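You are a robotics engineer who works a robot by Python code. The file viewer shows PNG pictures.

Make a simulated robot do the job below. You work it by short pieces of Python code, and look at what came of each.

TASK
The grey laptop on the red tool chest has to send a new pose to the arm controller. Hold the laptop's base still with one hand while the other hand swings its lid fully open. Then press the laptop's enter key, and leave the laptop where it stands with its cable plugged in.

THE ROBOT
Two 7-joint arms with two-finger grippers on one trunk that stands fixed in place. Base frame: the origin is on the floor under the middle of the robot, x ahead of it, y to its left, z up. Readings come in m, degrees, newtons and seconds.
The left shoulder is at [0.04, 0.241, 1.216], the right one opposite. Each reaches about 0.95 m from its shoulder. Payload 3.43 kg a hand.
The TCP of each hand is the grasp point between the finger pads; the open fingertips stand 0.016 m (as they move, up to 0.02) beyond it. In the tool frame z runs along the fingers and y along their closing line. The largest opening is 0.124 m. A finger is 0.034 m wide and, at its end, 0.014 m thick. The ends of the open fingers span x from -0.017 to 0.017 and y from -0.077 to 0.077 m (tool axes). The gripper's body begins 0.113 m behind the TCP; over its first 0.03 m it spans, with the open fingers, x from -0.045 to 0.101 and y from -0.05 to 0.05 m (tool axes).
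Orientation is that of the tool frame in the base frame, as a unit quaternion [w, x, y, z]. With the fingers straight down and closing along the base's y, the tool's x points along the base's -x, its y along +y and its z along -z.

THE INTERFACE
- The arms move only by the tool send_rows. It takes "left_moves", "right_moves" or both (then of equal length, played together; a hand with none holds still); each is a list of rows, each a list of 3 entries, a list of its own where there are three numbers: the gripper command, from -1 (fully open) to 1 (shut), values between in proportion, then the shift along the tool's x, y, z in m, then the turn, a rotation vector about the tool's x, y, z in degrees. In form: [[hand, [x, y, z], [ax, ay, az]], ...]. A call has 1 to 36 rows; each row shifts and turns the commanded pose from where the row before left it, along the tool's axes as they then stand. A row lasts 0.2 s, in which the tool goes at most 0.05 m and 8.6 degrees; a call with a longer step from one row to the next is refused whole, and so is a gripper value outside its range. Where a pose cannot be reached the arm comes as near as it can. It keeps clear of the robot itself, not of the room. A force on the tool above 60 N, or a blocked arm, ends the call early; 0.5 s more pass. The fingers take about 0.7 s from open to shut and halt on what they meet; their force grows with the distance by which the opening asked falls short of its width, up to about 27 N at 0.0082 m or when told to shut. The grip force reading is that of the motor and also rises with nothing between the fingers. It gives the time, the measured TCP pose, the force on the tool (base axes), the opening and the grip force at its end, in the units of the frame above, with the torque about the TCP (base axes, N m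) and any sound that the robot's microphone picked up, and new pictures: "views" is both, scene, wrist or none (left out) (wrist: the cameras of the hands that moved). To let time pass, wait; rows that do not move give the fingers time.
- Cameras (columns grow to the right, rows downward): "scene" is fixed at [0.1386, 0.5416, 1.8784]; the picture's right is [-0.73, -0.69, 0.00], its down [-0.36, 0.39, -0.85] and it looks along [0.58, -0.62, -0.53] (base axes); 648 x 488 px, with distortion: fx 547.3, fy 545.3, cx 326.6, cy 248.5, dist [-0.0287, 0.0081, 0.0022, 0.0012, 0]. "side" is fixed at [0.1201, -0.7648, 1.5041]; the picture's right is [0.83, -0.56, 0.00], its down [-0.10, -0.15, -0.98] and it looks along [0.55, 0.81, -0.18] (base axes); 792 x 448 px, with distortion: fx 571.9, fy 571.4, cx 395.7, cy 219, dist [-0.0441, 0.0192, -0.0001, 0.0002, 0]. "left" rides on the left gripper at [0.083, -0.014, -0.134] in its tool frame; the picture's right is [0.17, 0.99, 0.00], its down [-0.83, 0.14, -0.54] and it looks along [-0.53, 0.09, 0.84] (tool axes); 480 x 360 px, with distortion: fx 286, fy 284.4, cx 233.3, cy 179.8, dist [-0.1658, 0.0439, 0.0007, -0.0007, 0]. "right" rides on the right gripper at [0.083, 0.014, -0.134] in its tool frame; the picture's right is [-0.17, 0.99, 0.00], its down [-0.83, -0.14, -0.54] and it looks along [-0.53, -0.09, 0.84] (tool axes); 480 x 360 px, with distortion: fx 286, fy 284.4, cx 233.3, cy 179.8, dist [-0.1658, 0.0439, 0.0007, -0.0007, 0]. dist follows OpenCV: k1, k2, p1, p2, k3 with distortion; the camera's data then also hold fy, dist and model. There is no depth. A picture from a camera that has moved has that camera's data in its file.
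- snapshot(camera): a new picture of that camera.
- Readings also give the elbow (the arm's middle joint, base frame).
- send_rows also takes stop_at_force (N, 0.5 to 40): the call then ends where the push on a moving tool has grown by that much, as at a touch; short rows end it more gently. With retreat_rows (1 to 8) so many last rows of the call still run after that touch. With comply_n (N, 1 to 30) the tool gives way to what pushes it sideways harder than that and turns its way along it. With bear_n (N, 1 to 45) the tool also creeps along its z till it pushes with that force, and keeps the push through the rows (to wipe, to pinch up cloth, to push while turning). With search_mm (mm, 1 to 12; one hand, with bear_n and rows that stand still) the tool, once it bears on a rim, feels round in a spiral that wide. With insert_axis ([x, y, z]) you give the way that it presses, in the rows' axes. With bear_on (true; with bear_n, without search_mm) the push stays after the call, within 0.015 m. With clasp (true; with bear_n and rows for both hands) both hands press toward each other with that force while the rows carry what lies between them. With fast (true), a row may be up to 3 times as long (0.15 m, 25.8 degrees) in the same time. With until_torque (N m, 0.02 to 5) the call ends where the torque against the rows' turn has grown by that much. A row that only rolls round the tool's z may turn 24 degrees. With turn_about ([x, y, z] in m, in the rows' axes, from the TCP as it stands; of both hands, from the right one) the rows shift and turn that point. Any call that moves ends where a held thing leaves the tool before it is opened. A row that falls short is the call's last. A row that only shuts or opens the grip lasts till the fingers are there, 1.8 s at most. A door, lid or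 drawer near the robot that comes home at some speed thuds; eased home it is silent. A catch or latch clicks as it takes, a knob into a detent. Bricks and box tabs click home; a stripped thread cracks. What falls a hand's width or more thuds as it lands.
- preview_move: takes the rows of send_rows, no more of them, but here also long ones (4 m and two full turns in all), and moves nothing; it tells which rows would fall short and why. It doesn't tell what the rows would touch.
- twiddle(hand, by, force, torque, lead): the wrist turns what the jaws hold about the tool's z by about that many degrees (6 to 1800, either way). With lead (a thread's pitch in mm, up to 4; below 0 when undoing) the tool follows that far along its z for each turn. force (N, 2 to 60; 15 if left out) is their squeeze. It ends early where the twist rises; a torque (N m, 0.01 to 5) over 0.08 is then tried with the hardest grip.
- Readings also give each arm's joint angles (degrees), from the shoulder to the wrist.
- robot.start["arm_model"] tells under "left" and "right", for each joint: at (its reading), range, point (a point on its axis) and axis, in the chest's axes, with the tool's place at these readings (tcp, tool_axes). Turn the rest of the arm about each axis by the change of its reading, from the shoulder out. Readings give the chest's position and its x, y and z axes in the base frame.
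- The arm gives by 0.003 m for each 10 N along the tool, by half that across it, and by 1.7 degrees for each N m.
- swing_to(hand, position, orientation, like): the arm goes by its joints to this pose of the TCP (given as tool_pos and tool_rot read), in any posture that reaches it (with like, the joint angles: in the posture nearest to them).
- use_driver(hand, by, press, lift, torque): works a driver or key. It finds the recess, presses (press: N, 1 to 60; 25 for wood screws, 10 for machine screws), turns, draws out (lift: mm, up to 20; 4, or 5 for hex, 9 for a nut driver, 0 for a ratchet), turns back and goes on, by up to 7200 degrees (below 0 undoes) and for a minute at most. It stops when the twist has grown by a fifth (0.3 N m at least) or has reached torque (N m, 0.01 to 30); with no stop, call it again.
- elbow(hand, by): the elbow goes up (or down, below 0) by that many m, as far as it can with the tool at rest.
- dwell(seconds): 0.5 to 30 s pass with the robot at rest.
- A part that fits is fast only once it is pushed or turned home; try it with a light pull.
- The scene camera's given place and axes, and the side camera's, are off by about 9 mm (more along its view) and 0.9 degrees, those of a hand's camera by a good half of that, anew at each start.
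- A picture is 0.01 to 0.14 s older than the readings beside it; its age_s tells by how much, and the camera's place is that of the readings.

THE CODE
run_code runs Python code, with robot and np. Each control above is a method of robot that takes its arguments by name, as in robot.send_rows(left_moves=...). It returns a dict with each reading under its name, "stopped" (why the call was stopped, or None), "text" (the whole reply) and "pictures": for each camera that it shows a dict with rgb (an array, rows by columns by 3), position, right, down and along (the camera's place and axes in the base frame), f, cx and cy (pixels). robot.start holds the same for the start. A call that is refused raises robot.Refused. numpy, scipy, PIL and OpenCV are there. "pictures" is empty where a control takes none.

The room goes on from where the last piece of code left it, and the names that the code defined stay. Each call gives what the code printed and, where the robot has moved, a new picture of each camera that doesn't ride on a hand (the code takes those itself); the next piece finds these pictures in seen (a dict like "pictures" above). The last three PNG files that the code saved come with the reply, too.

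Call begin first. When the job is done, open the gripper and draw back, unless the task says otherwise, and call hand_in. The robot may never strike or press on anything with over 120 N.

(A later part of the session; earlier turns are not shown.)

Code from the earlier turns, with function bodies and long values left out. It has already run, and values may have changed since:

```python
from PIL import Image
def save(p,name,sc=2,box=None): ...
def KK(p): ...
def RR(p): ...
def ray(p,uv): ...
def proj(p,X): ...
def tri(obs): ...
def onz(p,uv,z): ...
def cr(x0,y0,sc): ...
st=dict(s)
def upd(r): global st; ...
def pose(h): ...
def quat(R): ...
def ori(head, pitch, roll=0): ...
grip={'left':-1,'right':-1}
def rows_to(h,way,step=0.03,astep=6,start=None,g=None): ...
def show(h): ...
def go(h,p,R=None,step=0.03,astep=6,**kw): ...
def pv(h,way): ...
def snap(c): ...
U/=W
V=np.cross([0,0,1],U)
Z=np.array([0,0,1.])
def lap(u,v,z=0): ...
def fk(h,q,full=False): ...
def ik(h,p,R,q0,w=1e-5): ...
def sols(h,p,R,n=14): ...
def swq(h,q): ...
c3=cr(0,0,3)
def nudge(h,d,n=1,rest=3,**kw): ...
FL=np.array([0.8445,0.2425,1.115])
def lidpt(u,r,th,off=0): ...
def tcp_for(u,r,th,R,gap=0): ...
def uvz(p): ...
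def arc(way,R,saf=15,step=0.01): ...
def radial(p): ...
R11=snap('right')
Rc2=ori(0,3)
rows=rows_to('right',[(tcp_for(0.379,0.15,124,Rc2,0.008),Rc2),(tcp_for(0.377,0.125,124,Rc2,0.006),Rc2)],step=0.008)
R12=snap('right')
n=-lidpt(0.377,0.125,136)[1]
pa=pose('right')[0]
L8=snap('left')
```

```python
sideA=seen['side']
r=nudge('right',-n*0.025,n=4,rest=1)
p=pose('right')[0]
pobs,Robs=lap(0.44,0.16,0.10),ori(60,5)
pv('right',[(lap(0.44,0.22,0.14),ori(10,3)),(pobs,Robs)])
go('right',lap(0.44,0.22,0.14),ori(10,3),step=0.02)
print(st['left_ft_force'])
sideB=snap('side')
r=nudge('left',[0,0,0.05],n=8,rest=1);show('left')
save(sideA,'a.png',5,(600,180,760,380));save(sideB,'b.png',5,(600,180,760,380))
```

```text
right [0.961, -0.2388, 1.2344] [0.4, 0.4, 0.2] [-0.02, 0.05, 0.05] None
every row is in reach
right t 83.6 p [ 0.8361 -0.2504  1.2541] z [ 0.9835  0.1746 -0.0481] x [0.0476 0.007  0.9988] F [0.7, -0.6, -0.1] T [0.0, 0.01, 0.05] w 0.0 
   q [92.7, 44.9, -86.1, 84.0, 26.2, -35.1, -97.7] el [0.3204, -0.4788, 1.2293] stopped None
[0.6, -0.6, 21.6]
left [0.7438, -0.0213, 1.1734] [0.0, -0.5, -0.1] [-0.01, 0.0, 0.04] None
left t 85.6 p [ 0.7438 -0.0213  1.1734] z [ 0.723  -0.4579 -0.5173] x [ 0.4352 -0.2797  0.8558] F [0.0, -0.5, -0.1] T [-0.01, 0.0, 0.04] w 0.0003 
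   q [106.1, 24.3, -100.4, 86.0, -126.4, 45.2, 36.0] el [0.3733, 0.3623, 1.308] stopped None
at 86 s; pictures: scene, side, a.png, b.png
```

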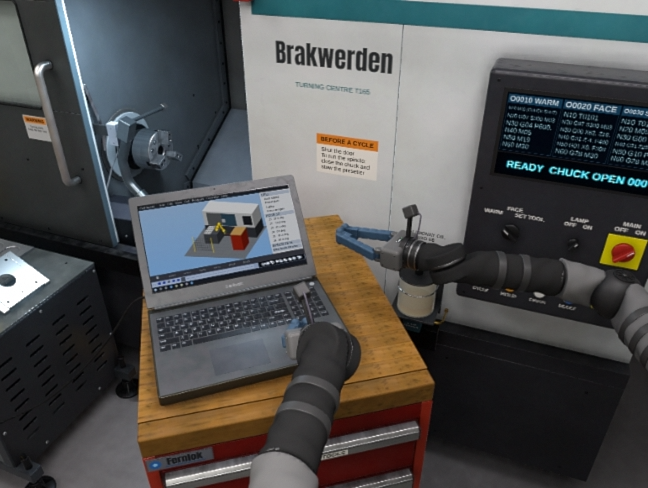

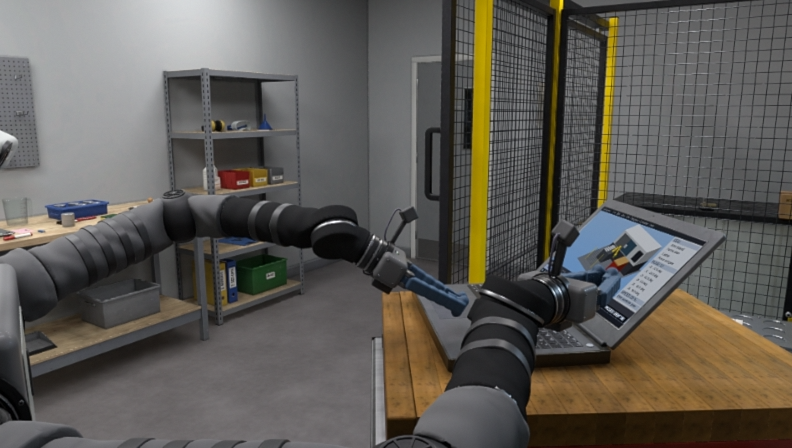

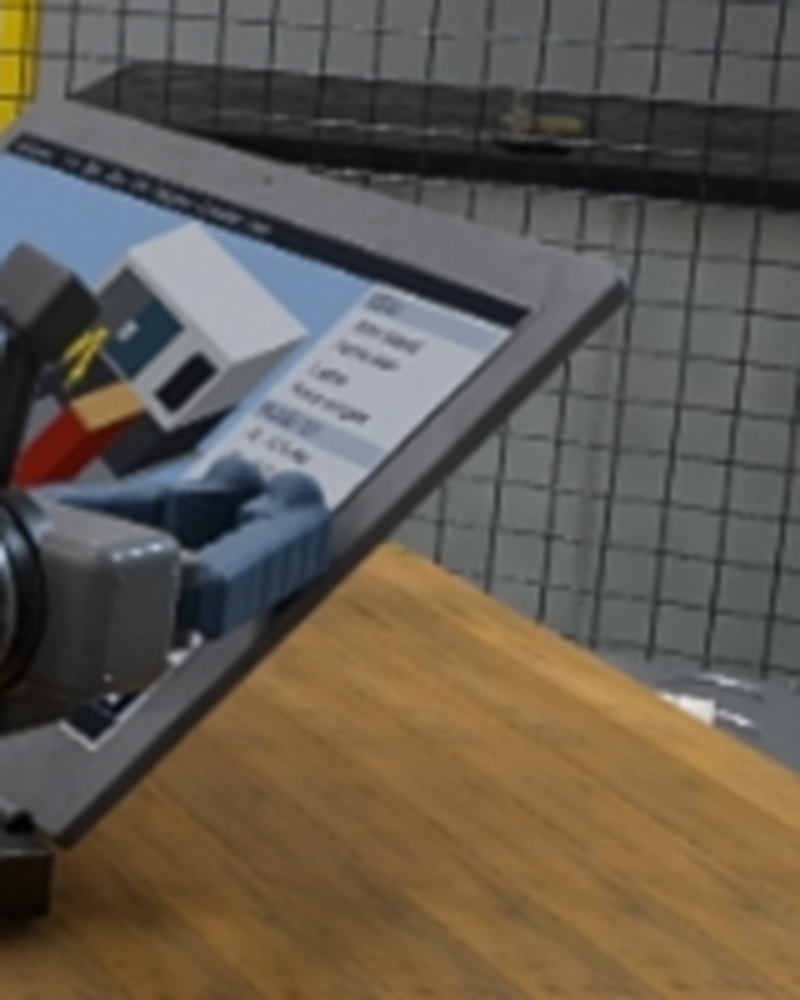

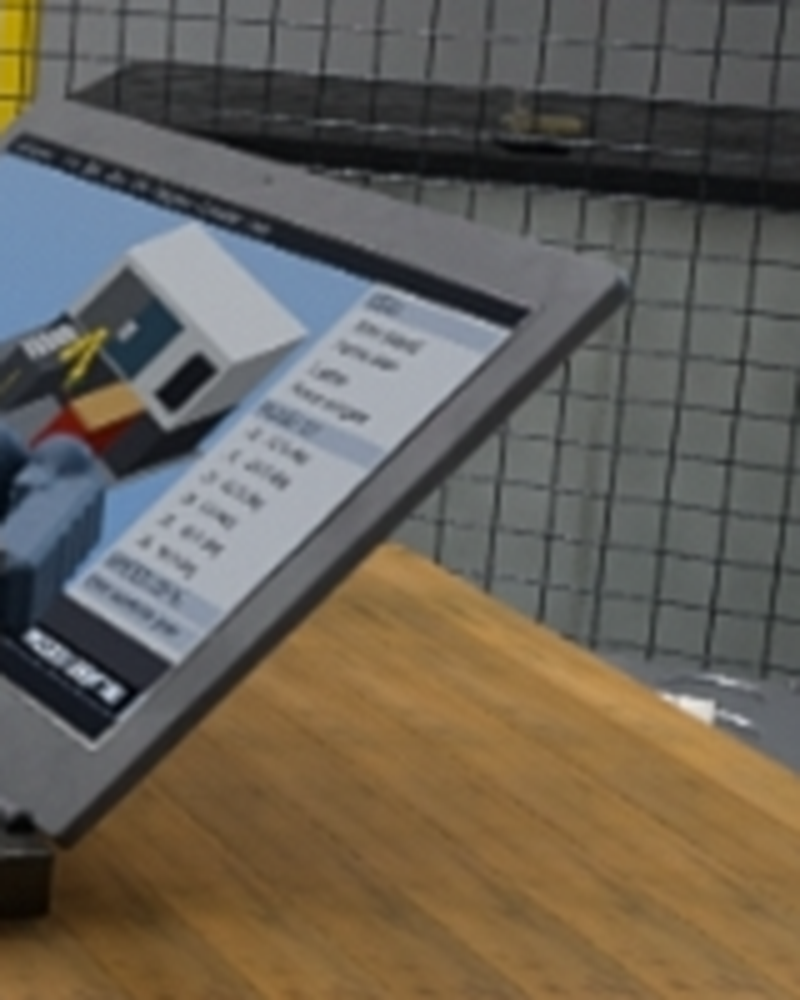

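```python
go('right',pobs,Robs,step=0.02)
grip['right']=-1
r=upd(robot.send_rows(right_moves=[[-1,[0,0,0],[0,0,0]]]))
Rk=ori(-27.4,35)
pv('left',[(lap(0.266,0.16,0.055),Rk),(lap(0.266,0.16,0.018),Rk)])
go('left',lap(0.266,0.10,0.06),Rk,step=0.02)
L9=snap('left');save(L9,'l0.png',3)
go('left',lap(0.266,0.16,0.052),Rk,step=0.02)
L10,R13=snap('left'),snap('right');save(L10,'l.png',3);save(R13,'r.png',3)
```

```text
right t 88.0 p [ 0.7831 -0.2223  1.2153] z [ 0.5013  0.8604 -0.0923] x [0.0473 0.0793 0.9957] F [0.0, -0.3, 0.2] T [0.02, 0.0, 0.01] w 0.0 
   q [107.4, 39.4, -125.2, 54.5, 11.1, 59.5, -115.5] el [0.3307, -0.4536, 1.2885] stopped None
every row is in reach
left t 91.2 p [ 0.8109 -0.0396  1.1749] z [ 0.7289 -0.3739 -0.5735] x [ 0.5094 -0.2633  0.8192] F [0.1, -0.6, 0.0] T [0.02, 0.03, 0.0] w 0.0003 
   q [104.5, 11.8, -99.7, 62.6, -115.4, 48.3, 22.7] el [0.3911, 0.2867, 1.3027] stopped None
left t 92.6 p [ 0.8636 -0.0673  1.1673] z [ 0.7295 -0.3731 -0.5733] x [ 0.5101 -0.2617  0.8194] F [-0.7, 0.3, -0.3] T [0.01, 0.0, -0.02] w 0.0003 
   q [99.4, -2.7, -94.3, 33.1, -104.2, 47.8, 0.6] el [0.4009, 0.1937, 1.2713] stopped None
at 93 s; pictures: scene, side, l0.png, l.png, r.png
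```

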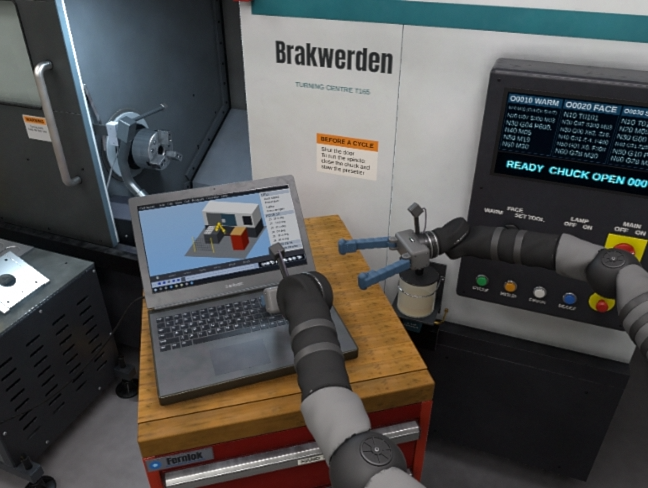

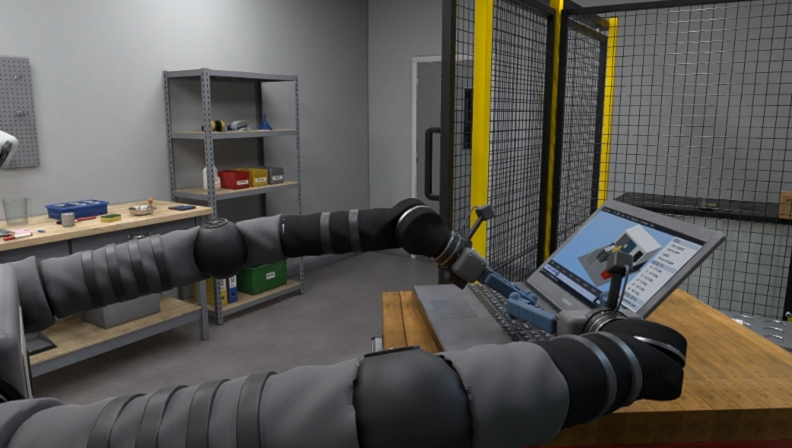

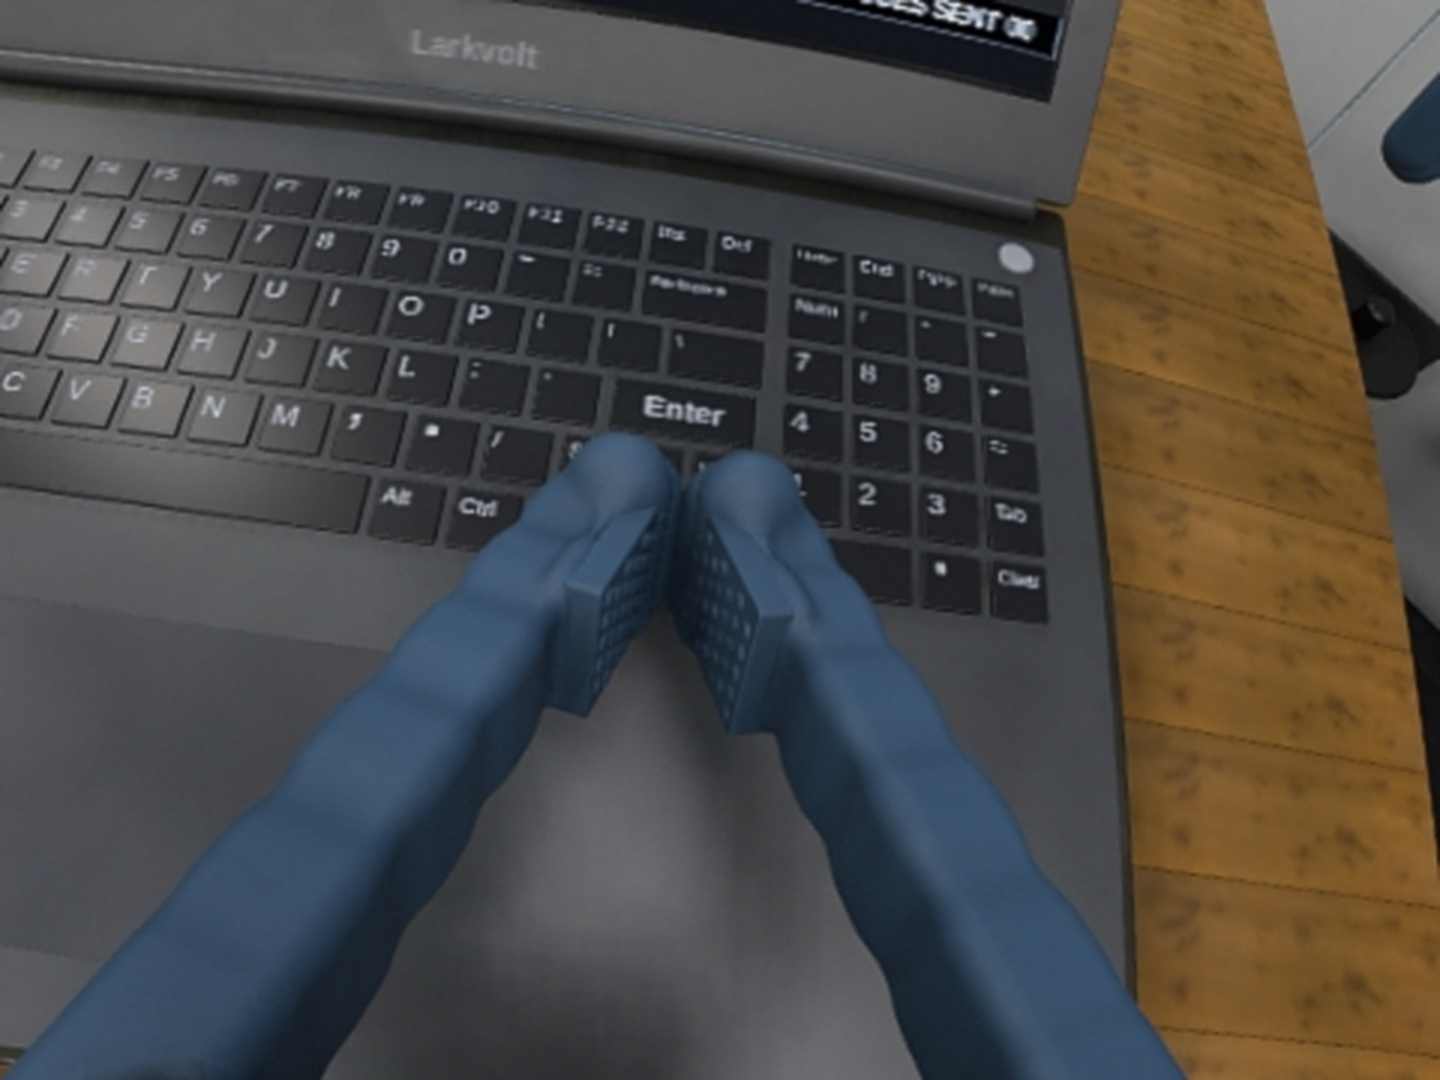

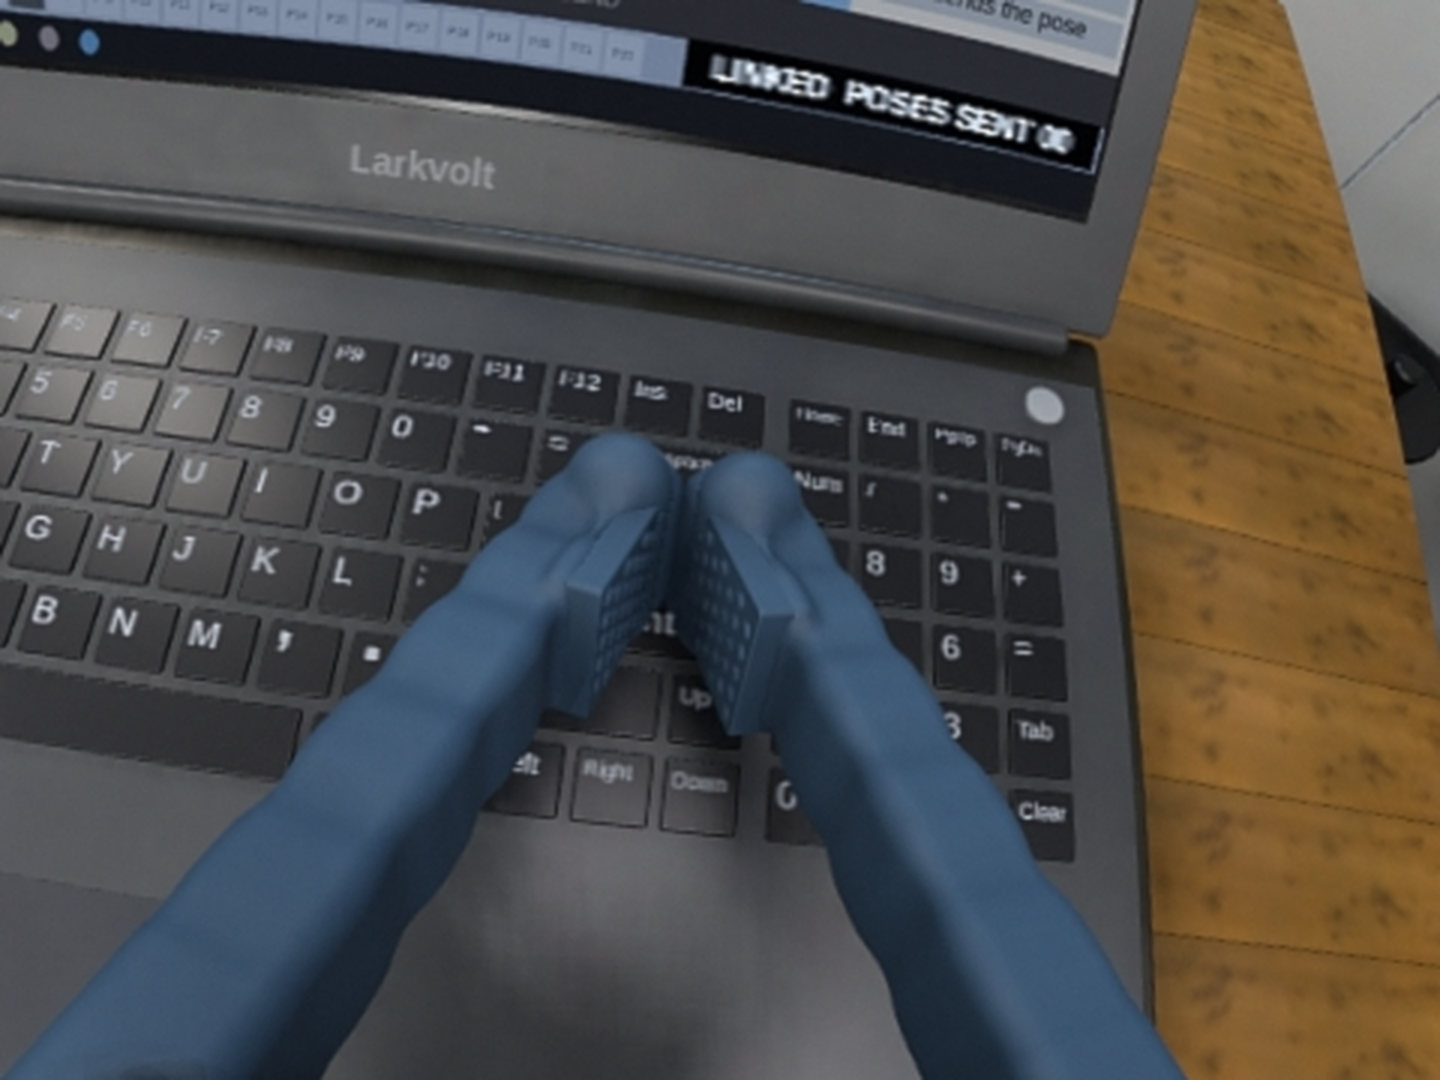

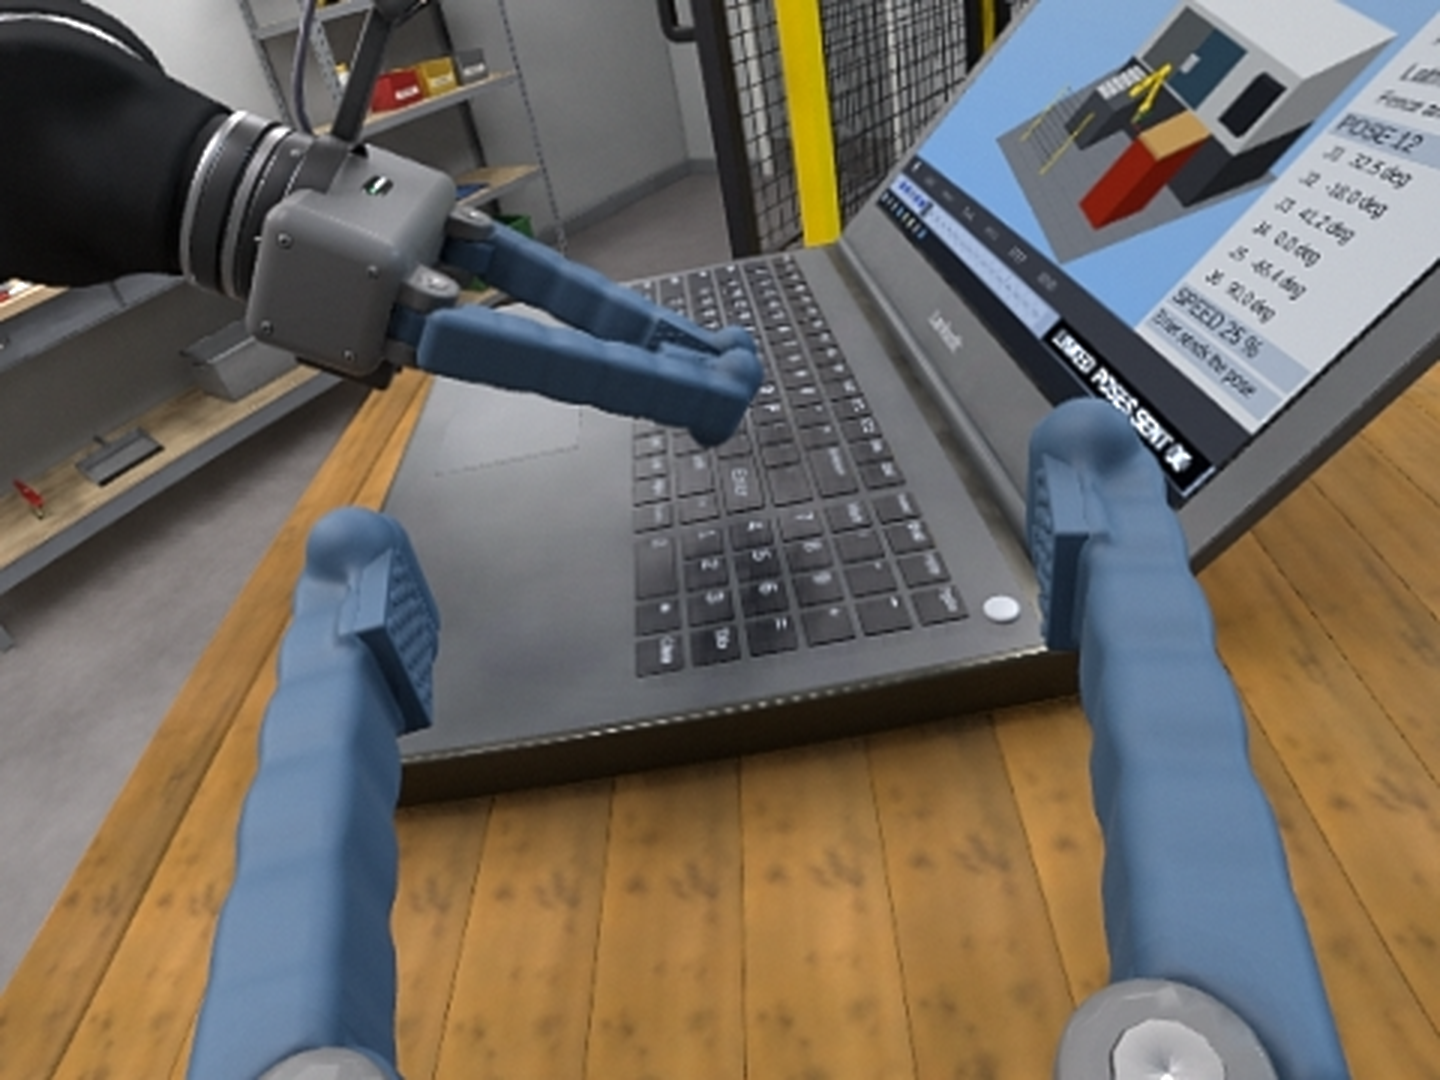

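```python
r=go('left',lap(0.266,0.16,0.031),Rk,step=0.004,stop_at_force=2.5)
L11,R14=snap('left'),snap('right');save(L11,'l.png',6,(150,130,330,280));save(R14,'r.png',10,(195,110,295,200))
print(uvz(pose('left')[0]))
for uv in [(616,378),(757,395),(753,447),(610,431)]: print(uvz(onz(L9,c3(*uv),1.116)))
print(uvz(tri([(L9,c3(799,422)),(R13,c3(755,526))])[0]),uvz(tri([(L9,c3(934,441)),(L10,c3(950,647))])[0]))
```

```text
left t 94.3 p [ 0.8658 -0.0671  1.1453] z [ 0.7276 -0.3799 -0.5712] x [ 0.5055 -0.2658  0.8208] F [0.2, -0.3, -0.6] T [-0.01, -0.05, 0.0] w 0.0003 
   q [97.7, -1.7, -94.8, 34.9, -105.1, 45.6, 2.3] el [0.4033, 0.1984, 1.2629] stopped None
[0.2651 0.1613 0.0303]
[0.2427 0.1685 0.001 ]
[0.2824 0.1701 0.001 ]
[0.2825 0.1532 0.001 ]
[0.2435 0.1515 0.001 ]
[ 0.2967  0.1694 -0.0082] [0.3281 0.1542 0.0178]
at 94 s; pictures: scene, side, l.png, r.png
```

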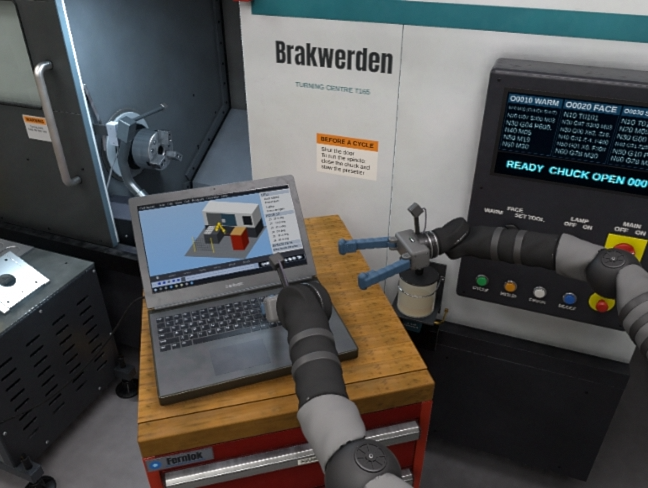

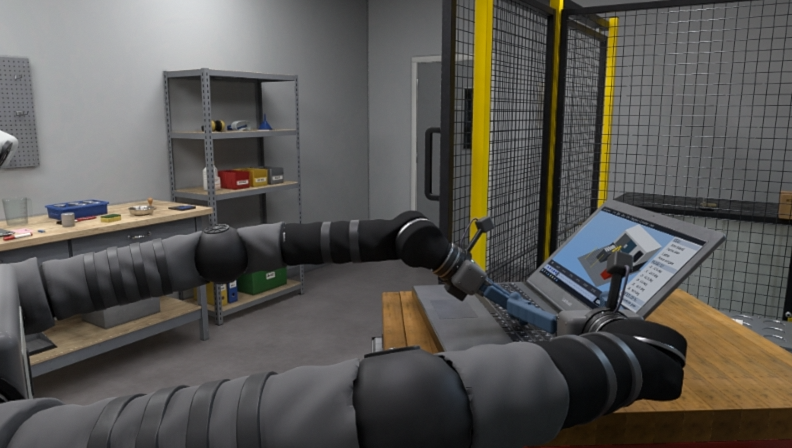

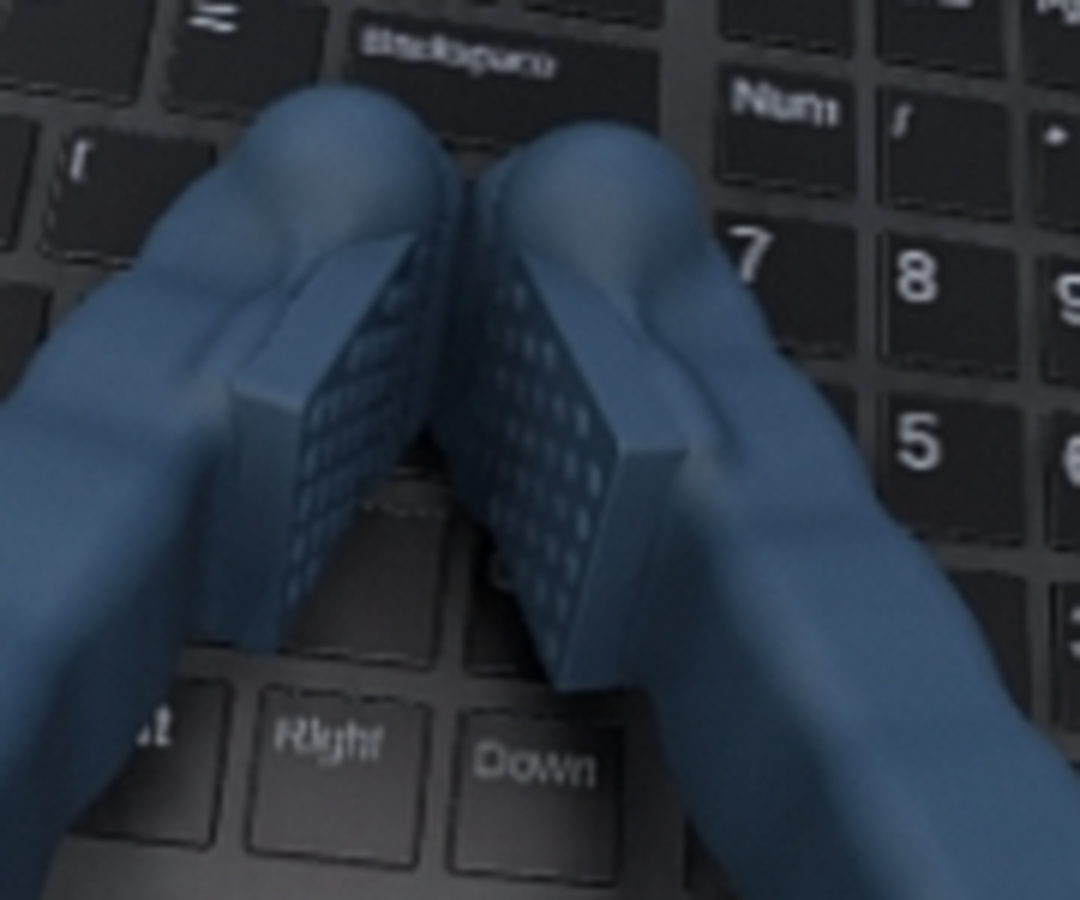

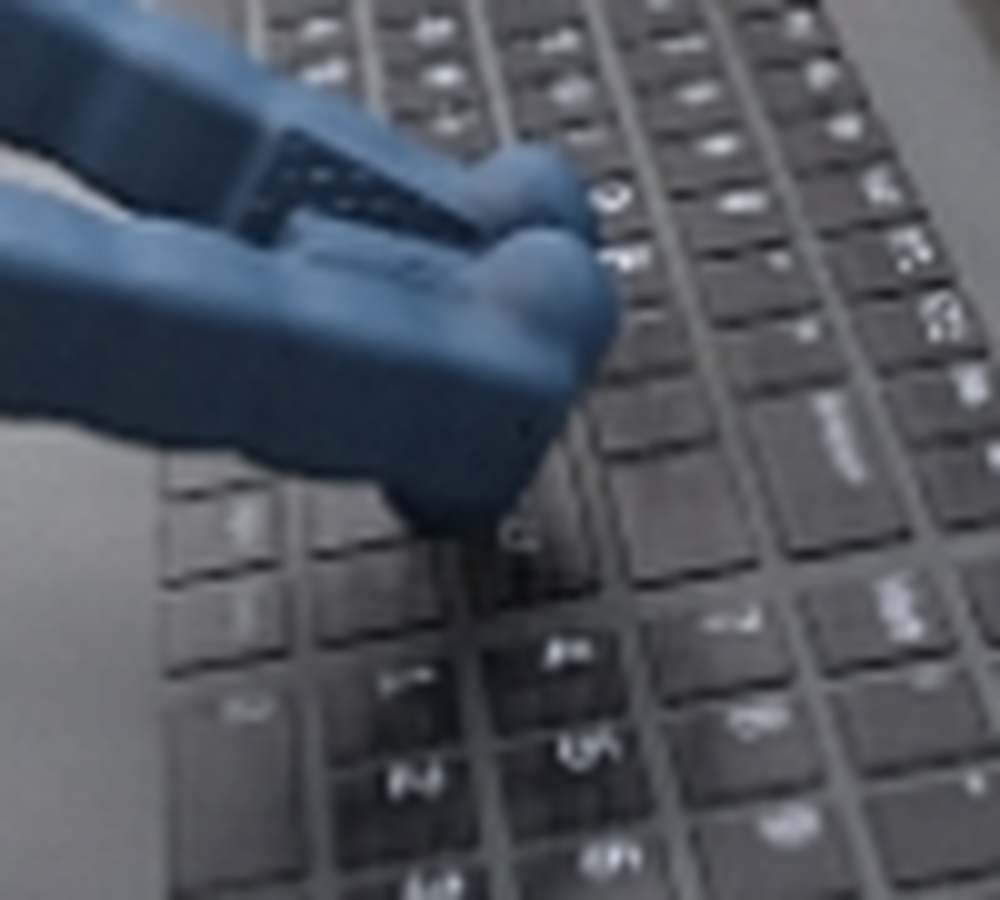

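```python
cK=cr(195,110,10)
kc=[uvz(onz(R14,cK(*uv),1.116)) for uv in [(472,612),(600,592),(455,420),(570,400)]]
print(np.array(kc))
def tipv(Rp,uv,uplane):
    o,d=ray(Rp,uv);t=((FL+U*uplane-o)@U)/(d@U);return uvz(o+d*t)
uk=(kc[0][0]+kc[1][0])/2-0.0197
print('key centre',uk,np.mean(kc,0)[1])
print('lower ball',tipv(R14,cK(455,468),uk+0.009),'upper ball',tipv(R14,cK(545,298),uk+0.009))
```

```text
[[0.2976 0.1594 0.001 ]
 [0.2982 0.1745 0.001 ]
 [0.255  0.161  0.001 ]
 [0.2552 0.176  0.001 ]]
key centre 0.2782134933095925 0.16771542757837316
lower ball [0.2872 0.1604 0.0145] upper ball [0.2872 0.174  0.0349]
at 94 s; pictures: none, as the robot has not moved
```

```python
r=nudge('left',V*0.007+U*0.001,n=3,rest=1)
r=nudge('left',-Z*0.003,n=2,rest=2);show('left');print(uvz(pose('left')[0]))
L12,R15=snap('left'),snap('right');save(L12,'l.png',6,(150,130,330,280));save(R15,'r.png',10,(195,110,295,200))
```

```text
left [0.8702, -0.0717, 1.1465] [0.0, 0.1, 0.4] [0.01, 0.01, -0.05] None
left [0.8701, -0.0727, 1.1432] [-0.1, -0.5, -0.7] [0.0, -0.02, 0.04] None
left t 96.2 p [ 0.8701 -0.0727  1.1432] z [ 0.7274 -0.382  -0.5701] x [ 0.5048 -0.2649  0.8216] F [-0.1, -0.5, -0.7] T [0.0, -0.02, 0.04] w 0.0003 
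   q [96.8, -4.4, -93.7, 29.8, -103.4, 45.6, -1.5] el [0.4008, 0.1807, 1.2558] stopped None
[0.2681 0.1677 0.0282]
at 96 s; pictures: scene, side, l.png, r.png
```

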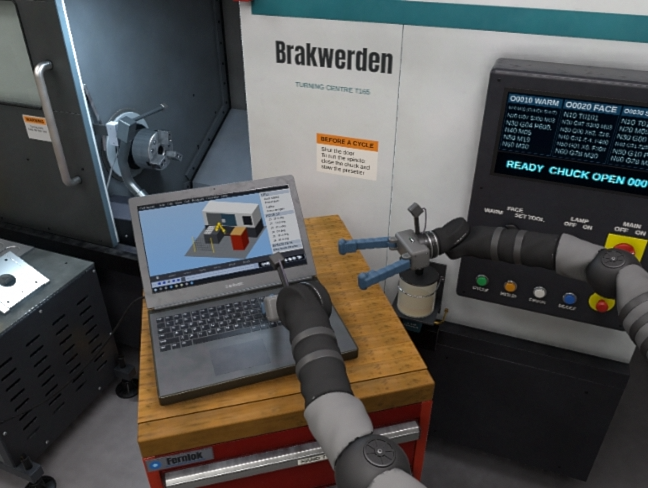

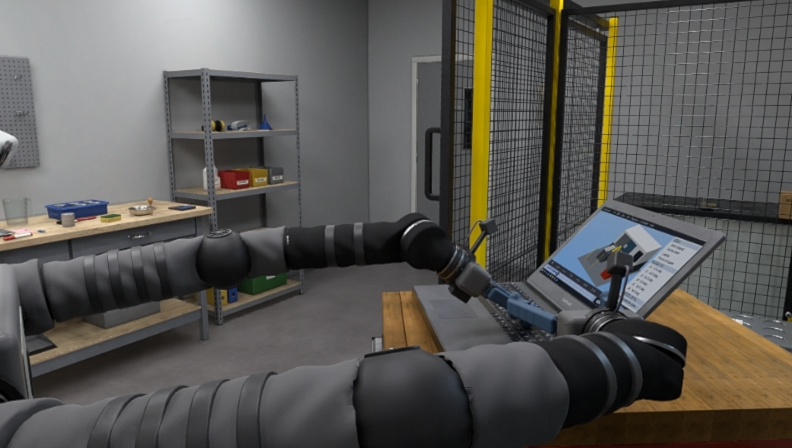

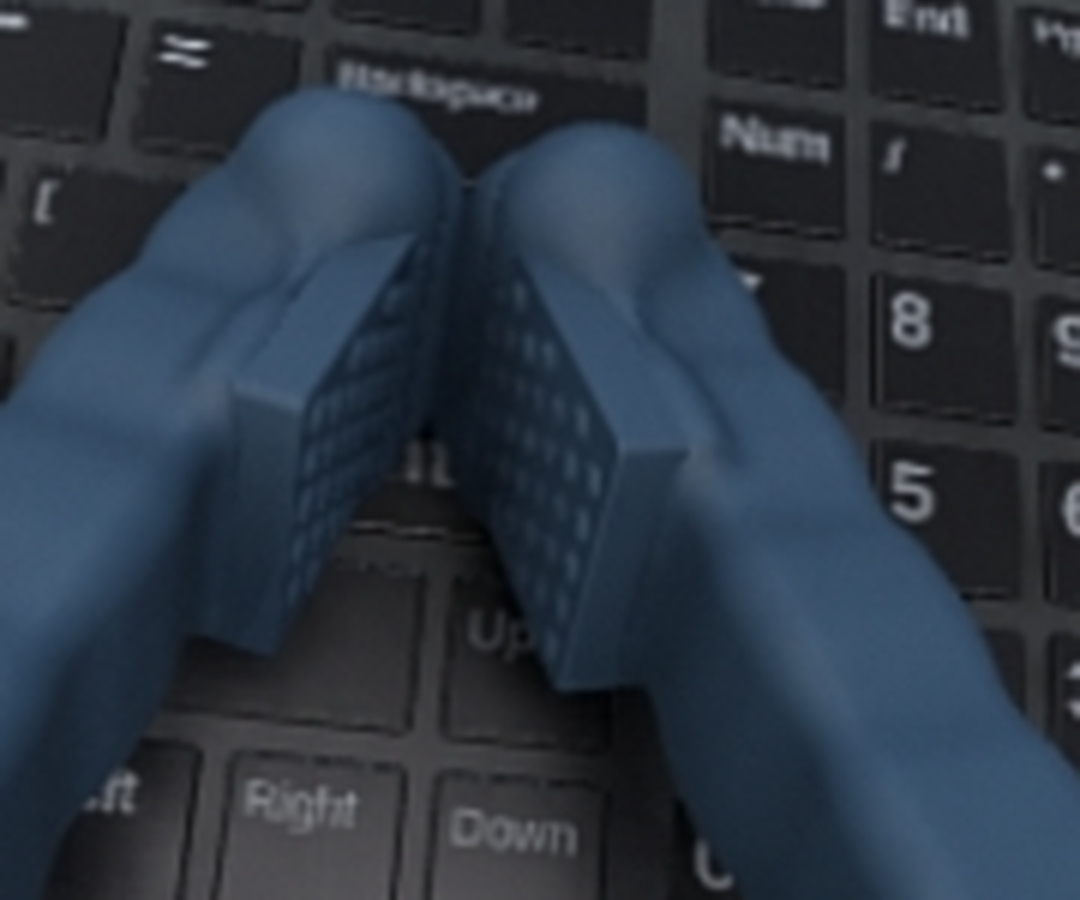

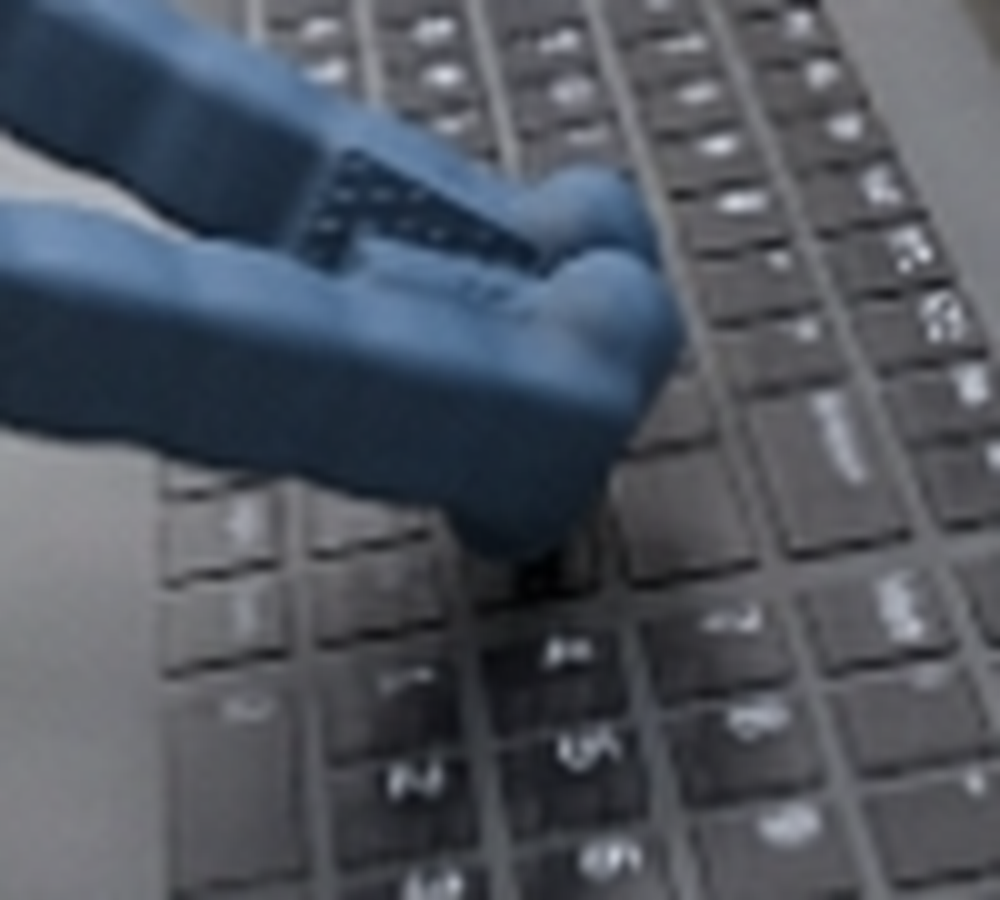

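```python
R=pose('left')[1]
dn=[float(a) for a in R.inv().apply([0,0,-0.0015])];up=[float(a) for a in R.inv().apply([0,0,0.01])]
rows=[[1,dn,[0,0,0]]]*9+[[1,up,[0,0,0]]]*2
r=upd(robot.send_rows(left_moves=rows,stop_at_force=4,retreat_rows=2));print(r['text'])
L13,R16=snap('left'),snap('right');save(L13,'l.png',3);save(R16,'r.png',3)
```

```text
time: 99.3
left_tool_pos: [0.8711, -0.0726, 1.1559]
left_tool_rot: [0.111, 0.86, -0.213, 0.45]
left_ft_force: [0.4, 0.5, 0.3]
left_torque: [0.04, 0.01, 0.01]
left_width: 0.0003
left_gripper_force: 25.7
left_joint angles: [97.8, -5.4, -92.9, 27.5, -102.3, 47.1, -4.1]
left_elbow: [0.3978, 0.1756, 1.2629]
right_tool_pos: [0.783, -0.2207, 1.2162]
right_tool_rot: [-0.338, 0.642, 0.366, 0.583]
right_ft_force: [0.5, 0.1, -0.2]
right_torque: [-0.03, 0.0, 0.01]
right_width: 0.1235
right_gripper_force: 0.1
right_joint angles: [107.5, 39.5, -125.1, 54.9, 11.1, 59.3, -115.2]
right_elbow: [0.3318, -0.4545, 1.2884]
left joints allow a turn about the tool's z of: [170.0, -180.0]
a touch in row 7; it went on from row 10
chest position: [0.0006, -0.0007, 1.2156]
chest axes: [[1.0, 0.0, 0.0], [0.0, 1.0, 0.0], [0.0, 0.0, 1.0]]
heard: click
at 99 s; pictures: scene, side, l.png, r.png
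```

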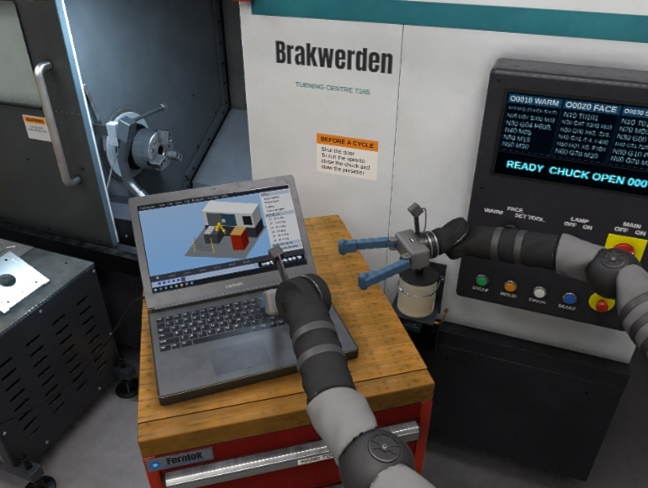

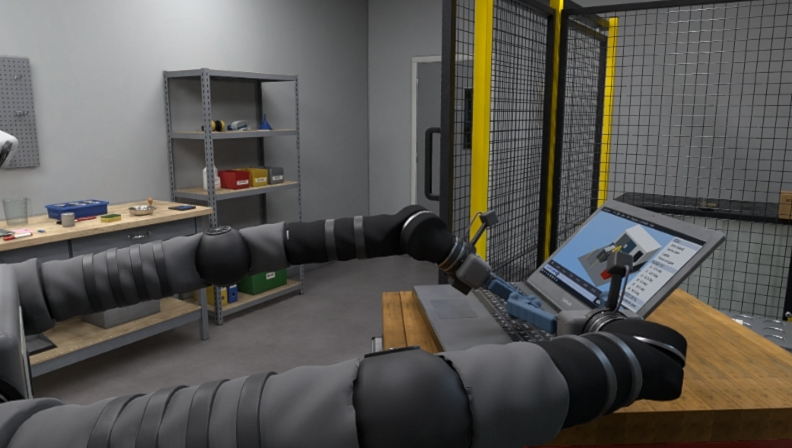

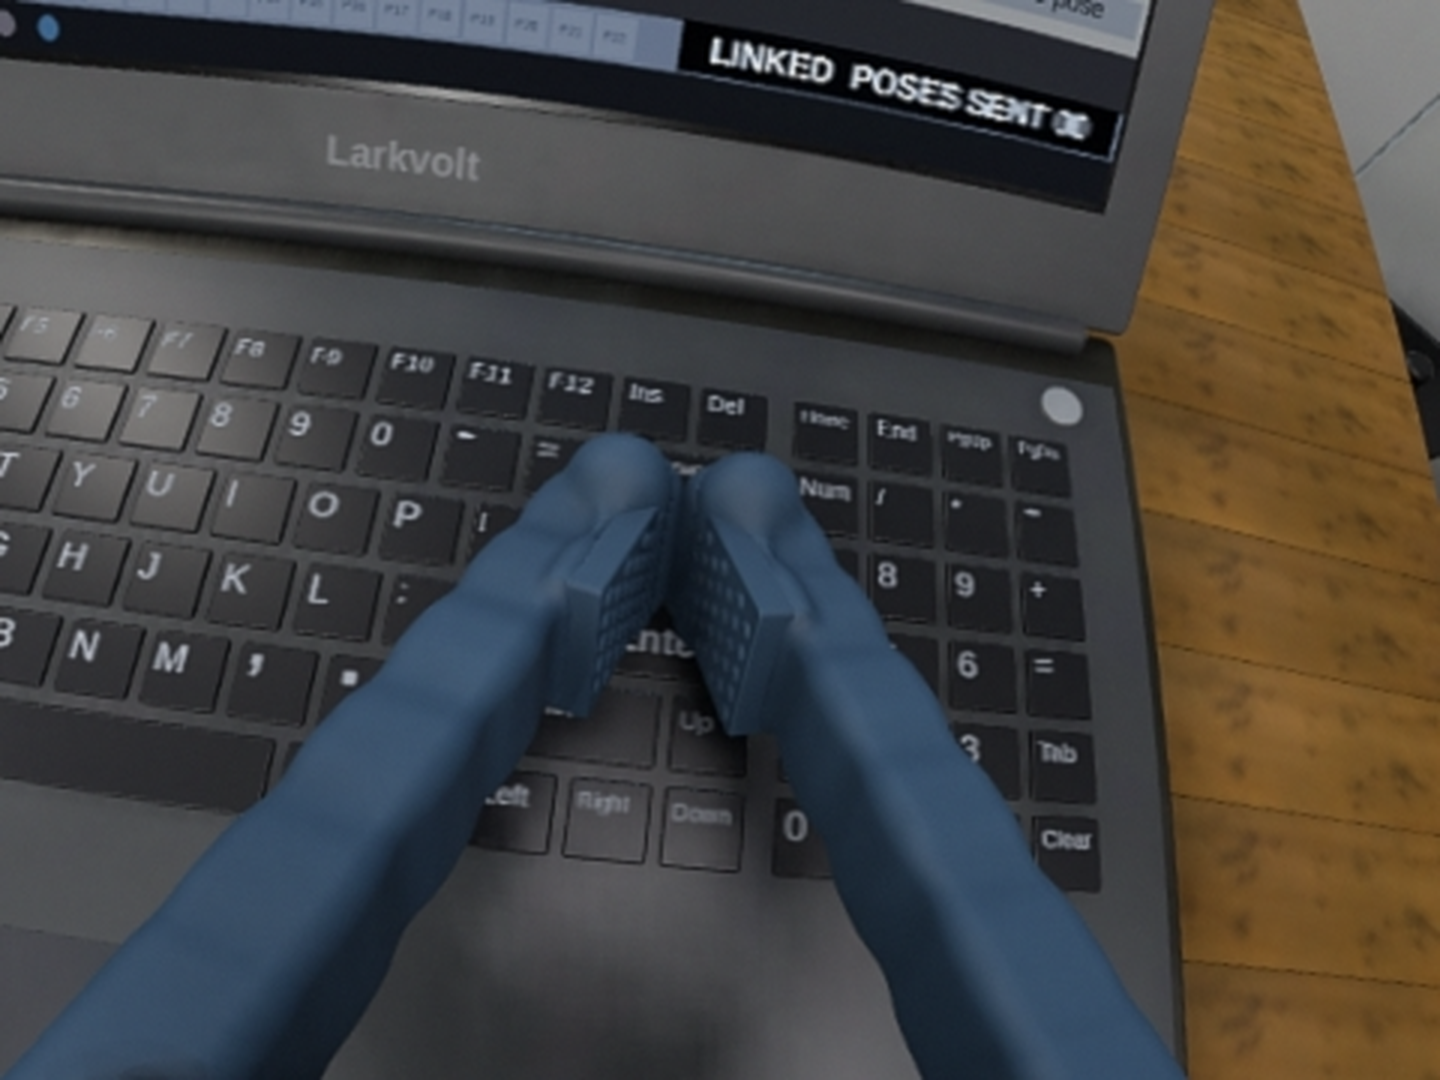

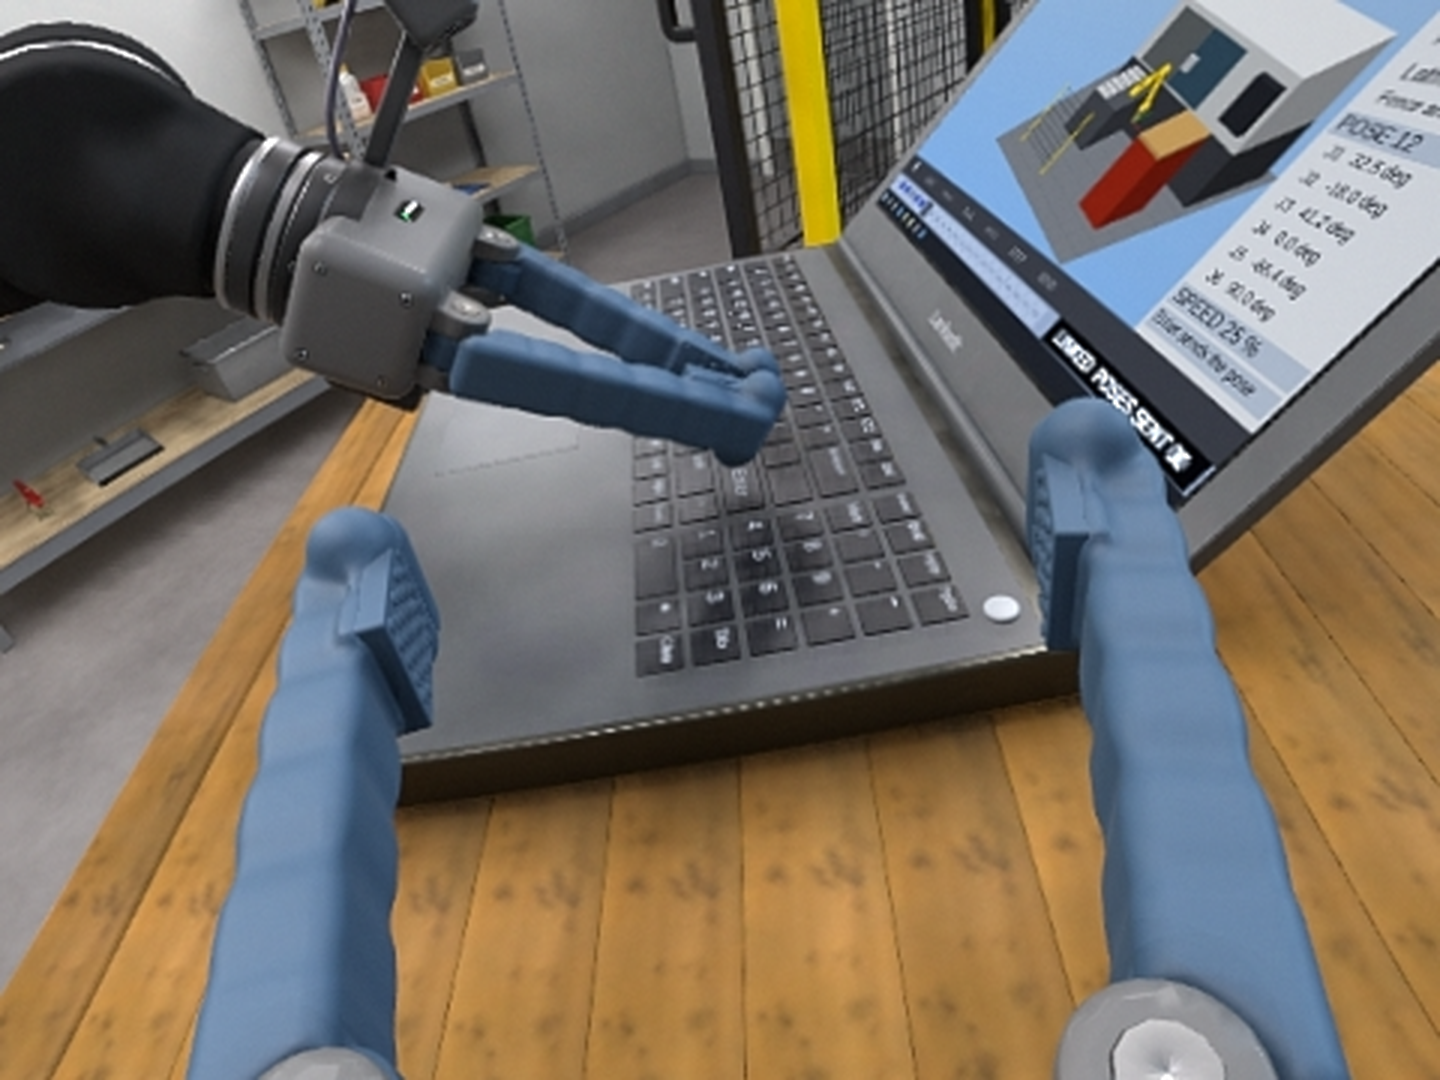

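```python
r=upd(robot.dwell(seconds=3));print(r['text'][-200:])
L14,R17=snap('left'),snap('right')
def strip(ps,box,name,sc=8):
    ims=[Image.fromarray(np.asarray(p['rgb']).astype(np.uint8)).crop(box) for p in ps]
    w,h=ims[0].size;o=Image.new('RGB',(w*sc,h*sc*len(ims)))
    for i,m in enumerate(ims):o.paste(m.resize((w*sc,h*sc),Image.BICUBIC),(0,i*h*sc))
    o.save(name)
strip([L10,L13,L14],(220,5,385,60),'a.png',7)
strip([R13,R16,R17],(345,105,415,170),'b.png',6)
```

```text
angles: [107.5, 39.5, -125.1, 54.9, 11.1, 59.4, -115.2]
right_elbow: [0.3292, -0.4568, 1.2881]
chest position: [0.0006, -0.0007, 1.2156]
chest axes: [[1.0, 0.0, 0.0], [0.0, 1.0, 0.0], [0.0, 0.0, 1.0]]
at 102 s; pictures: scene, side, a.png, b.png
```

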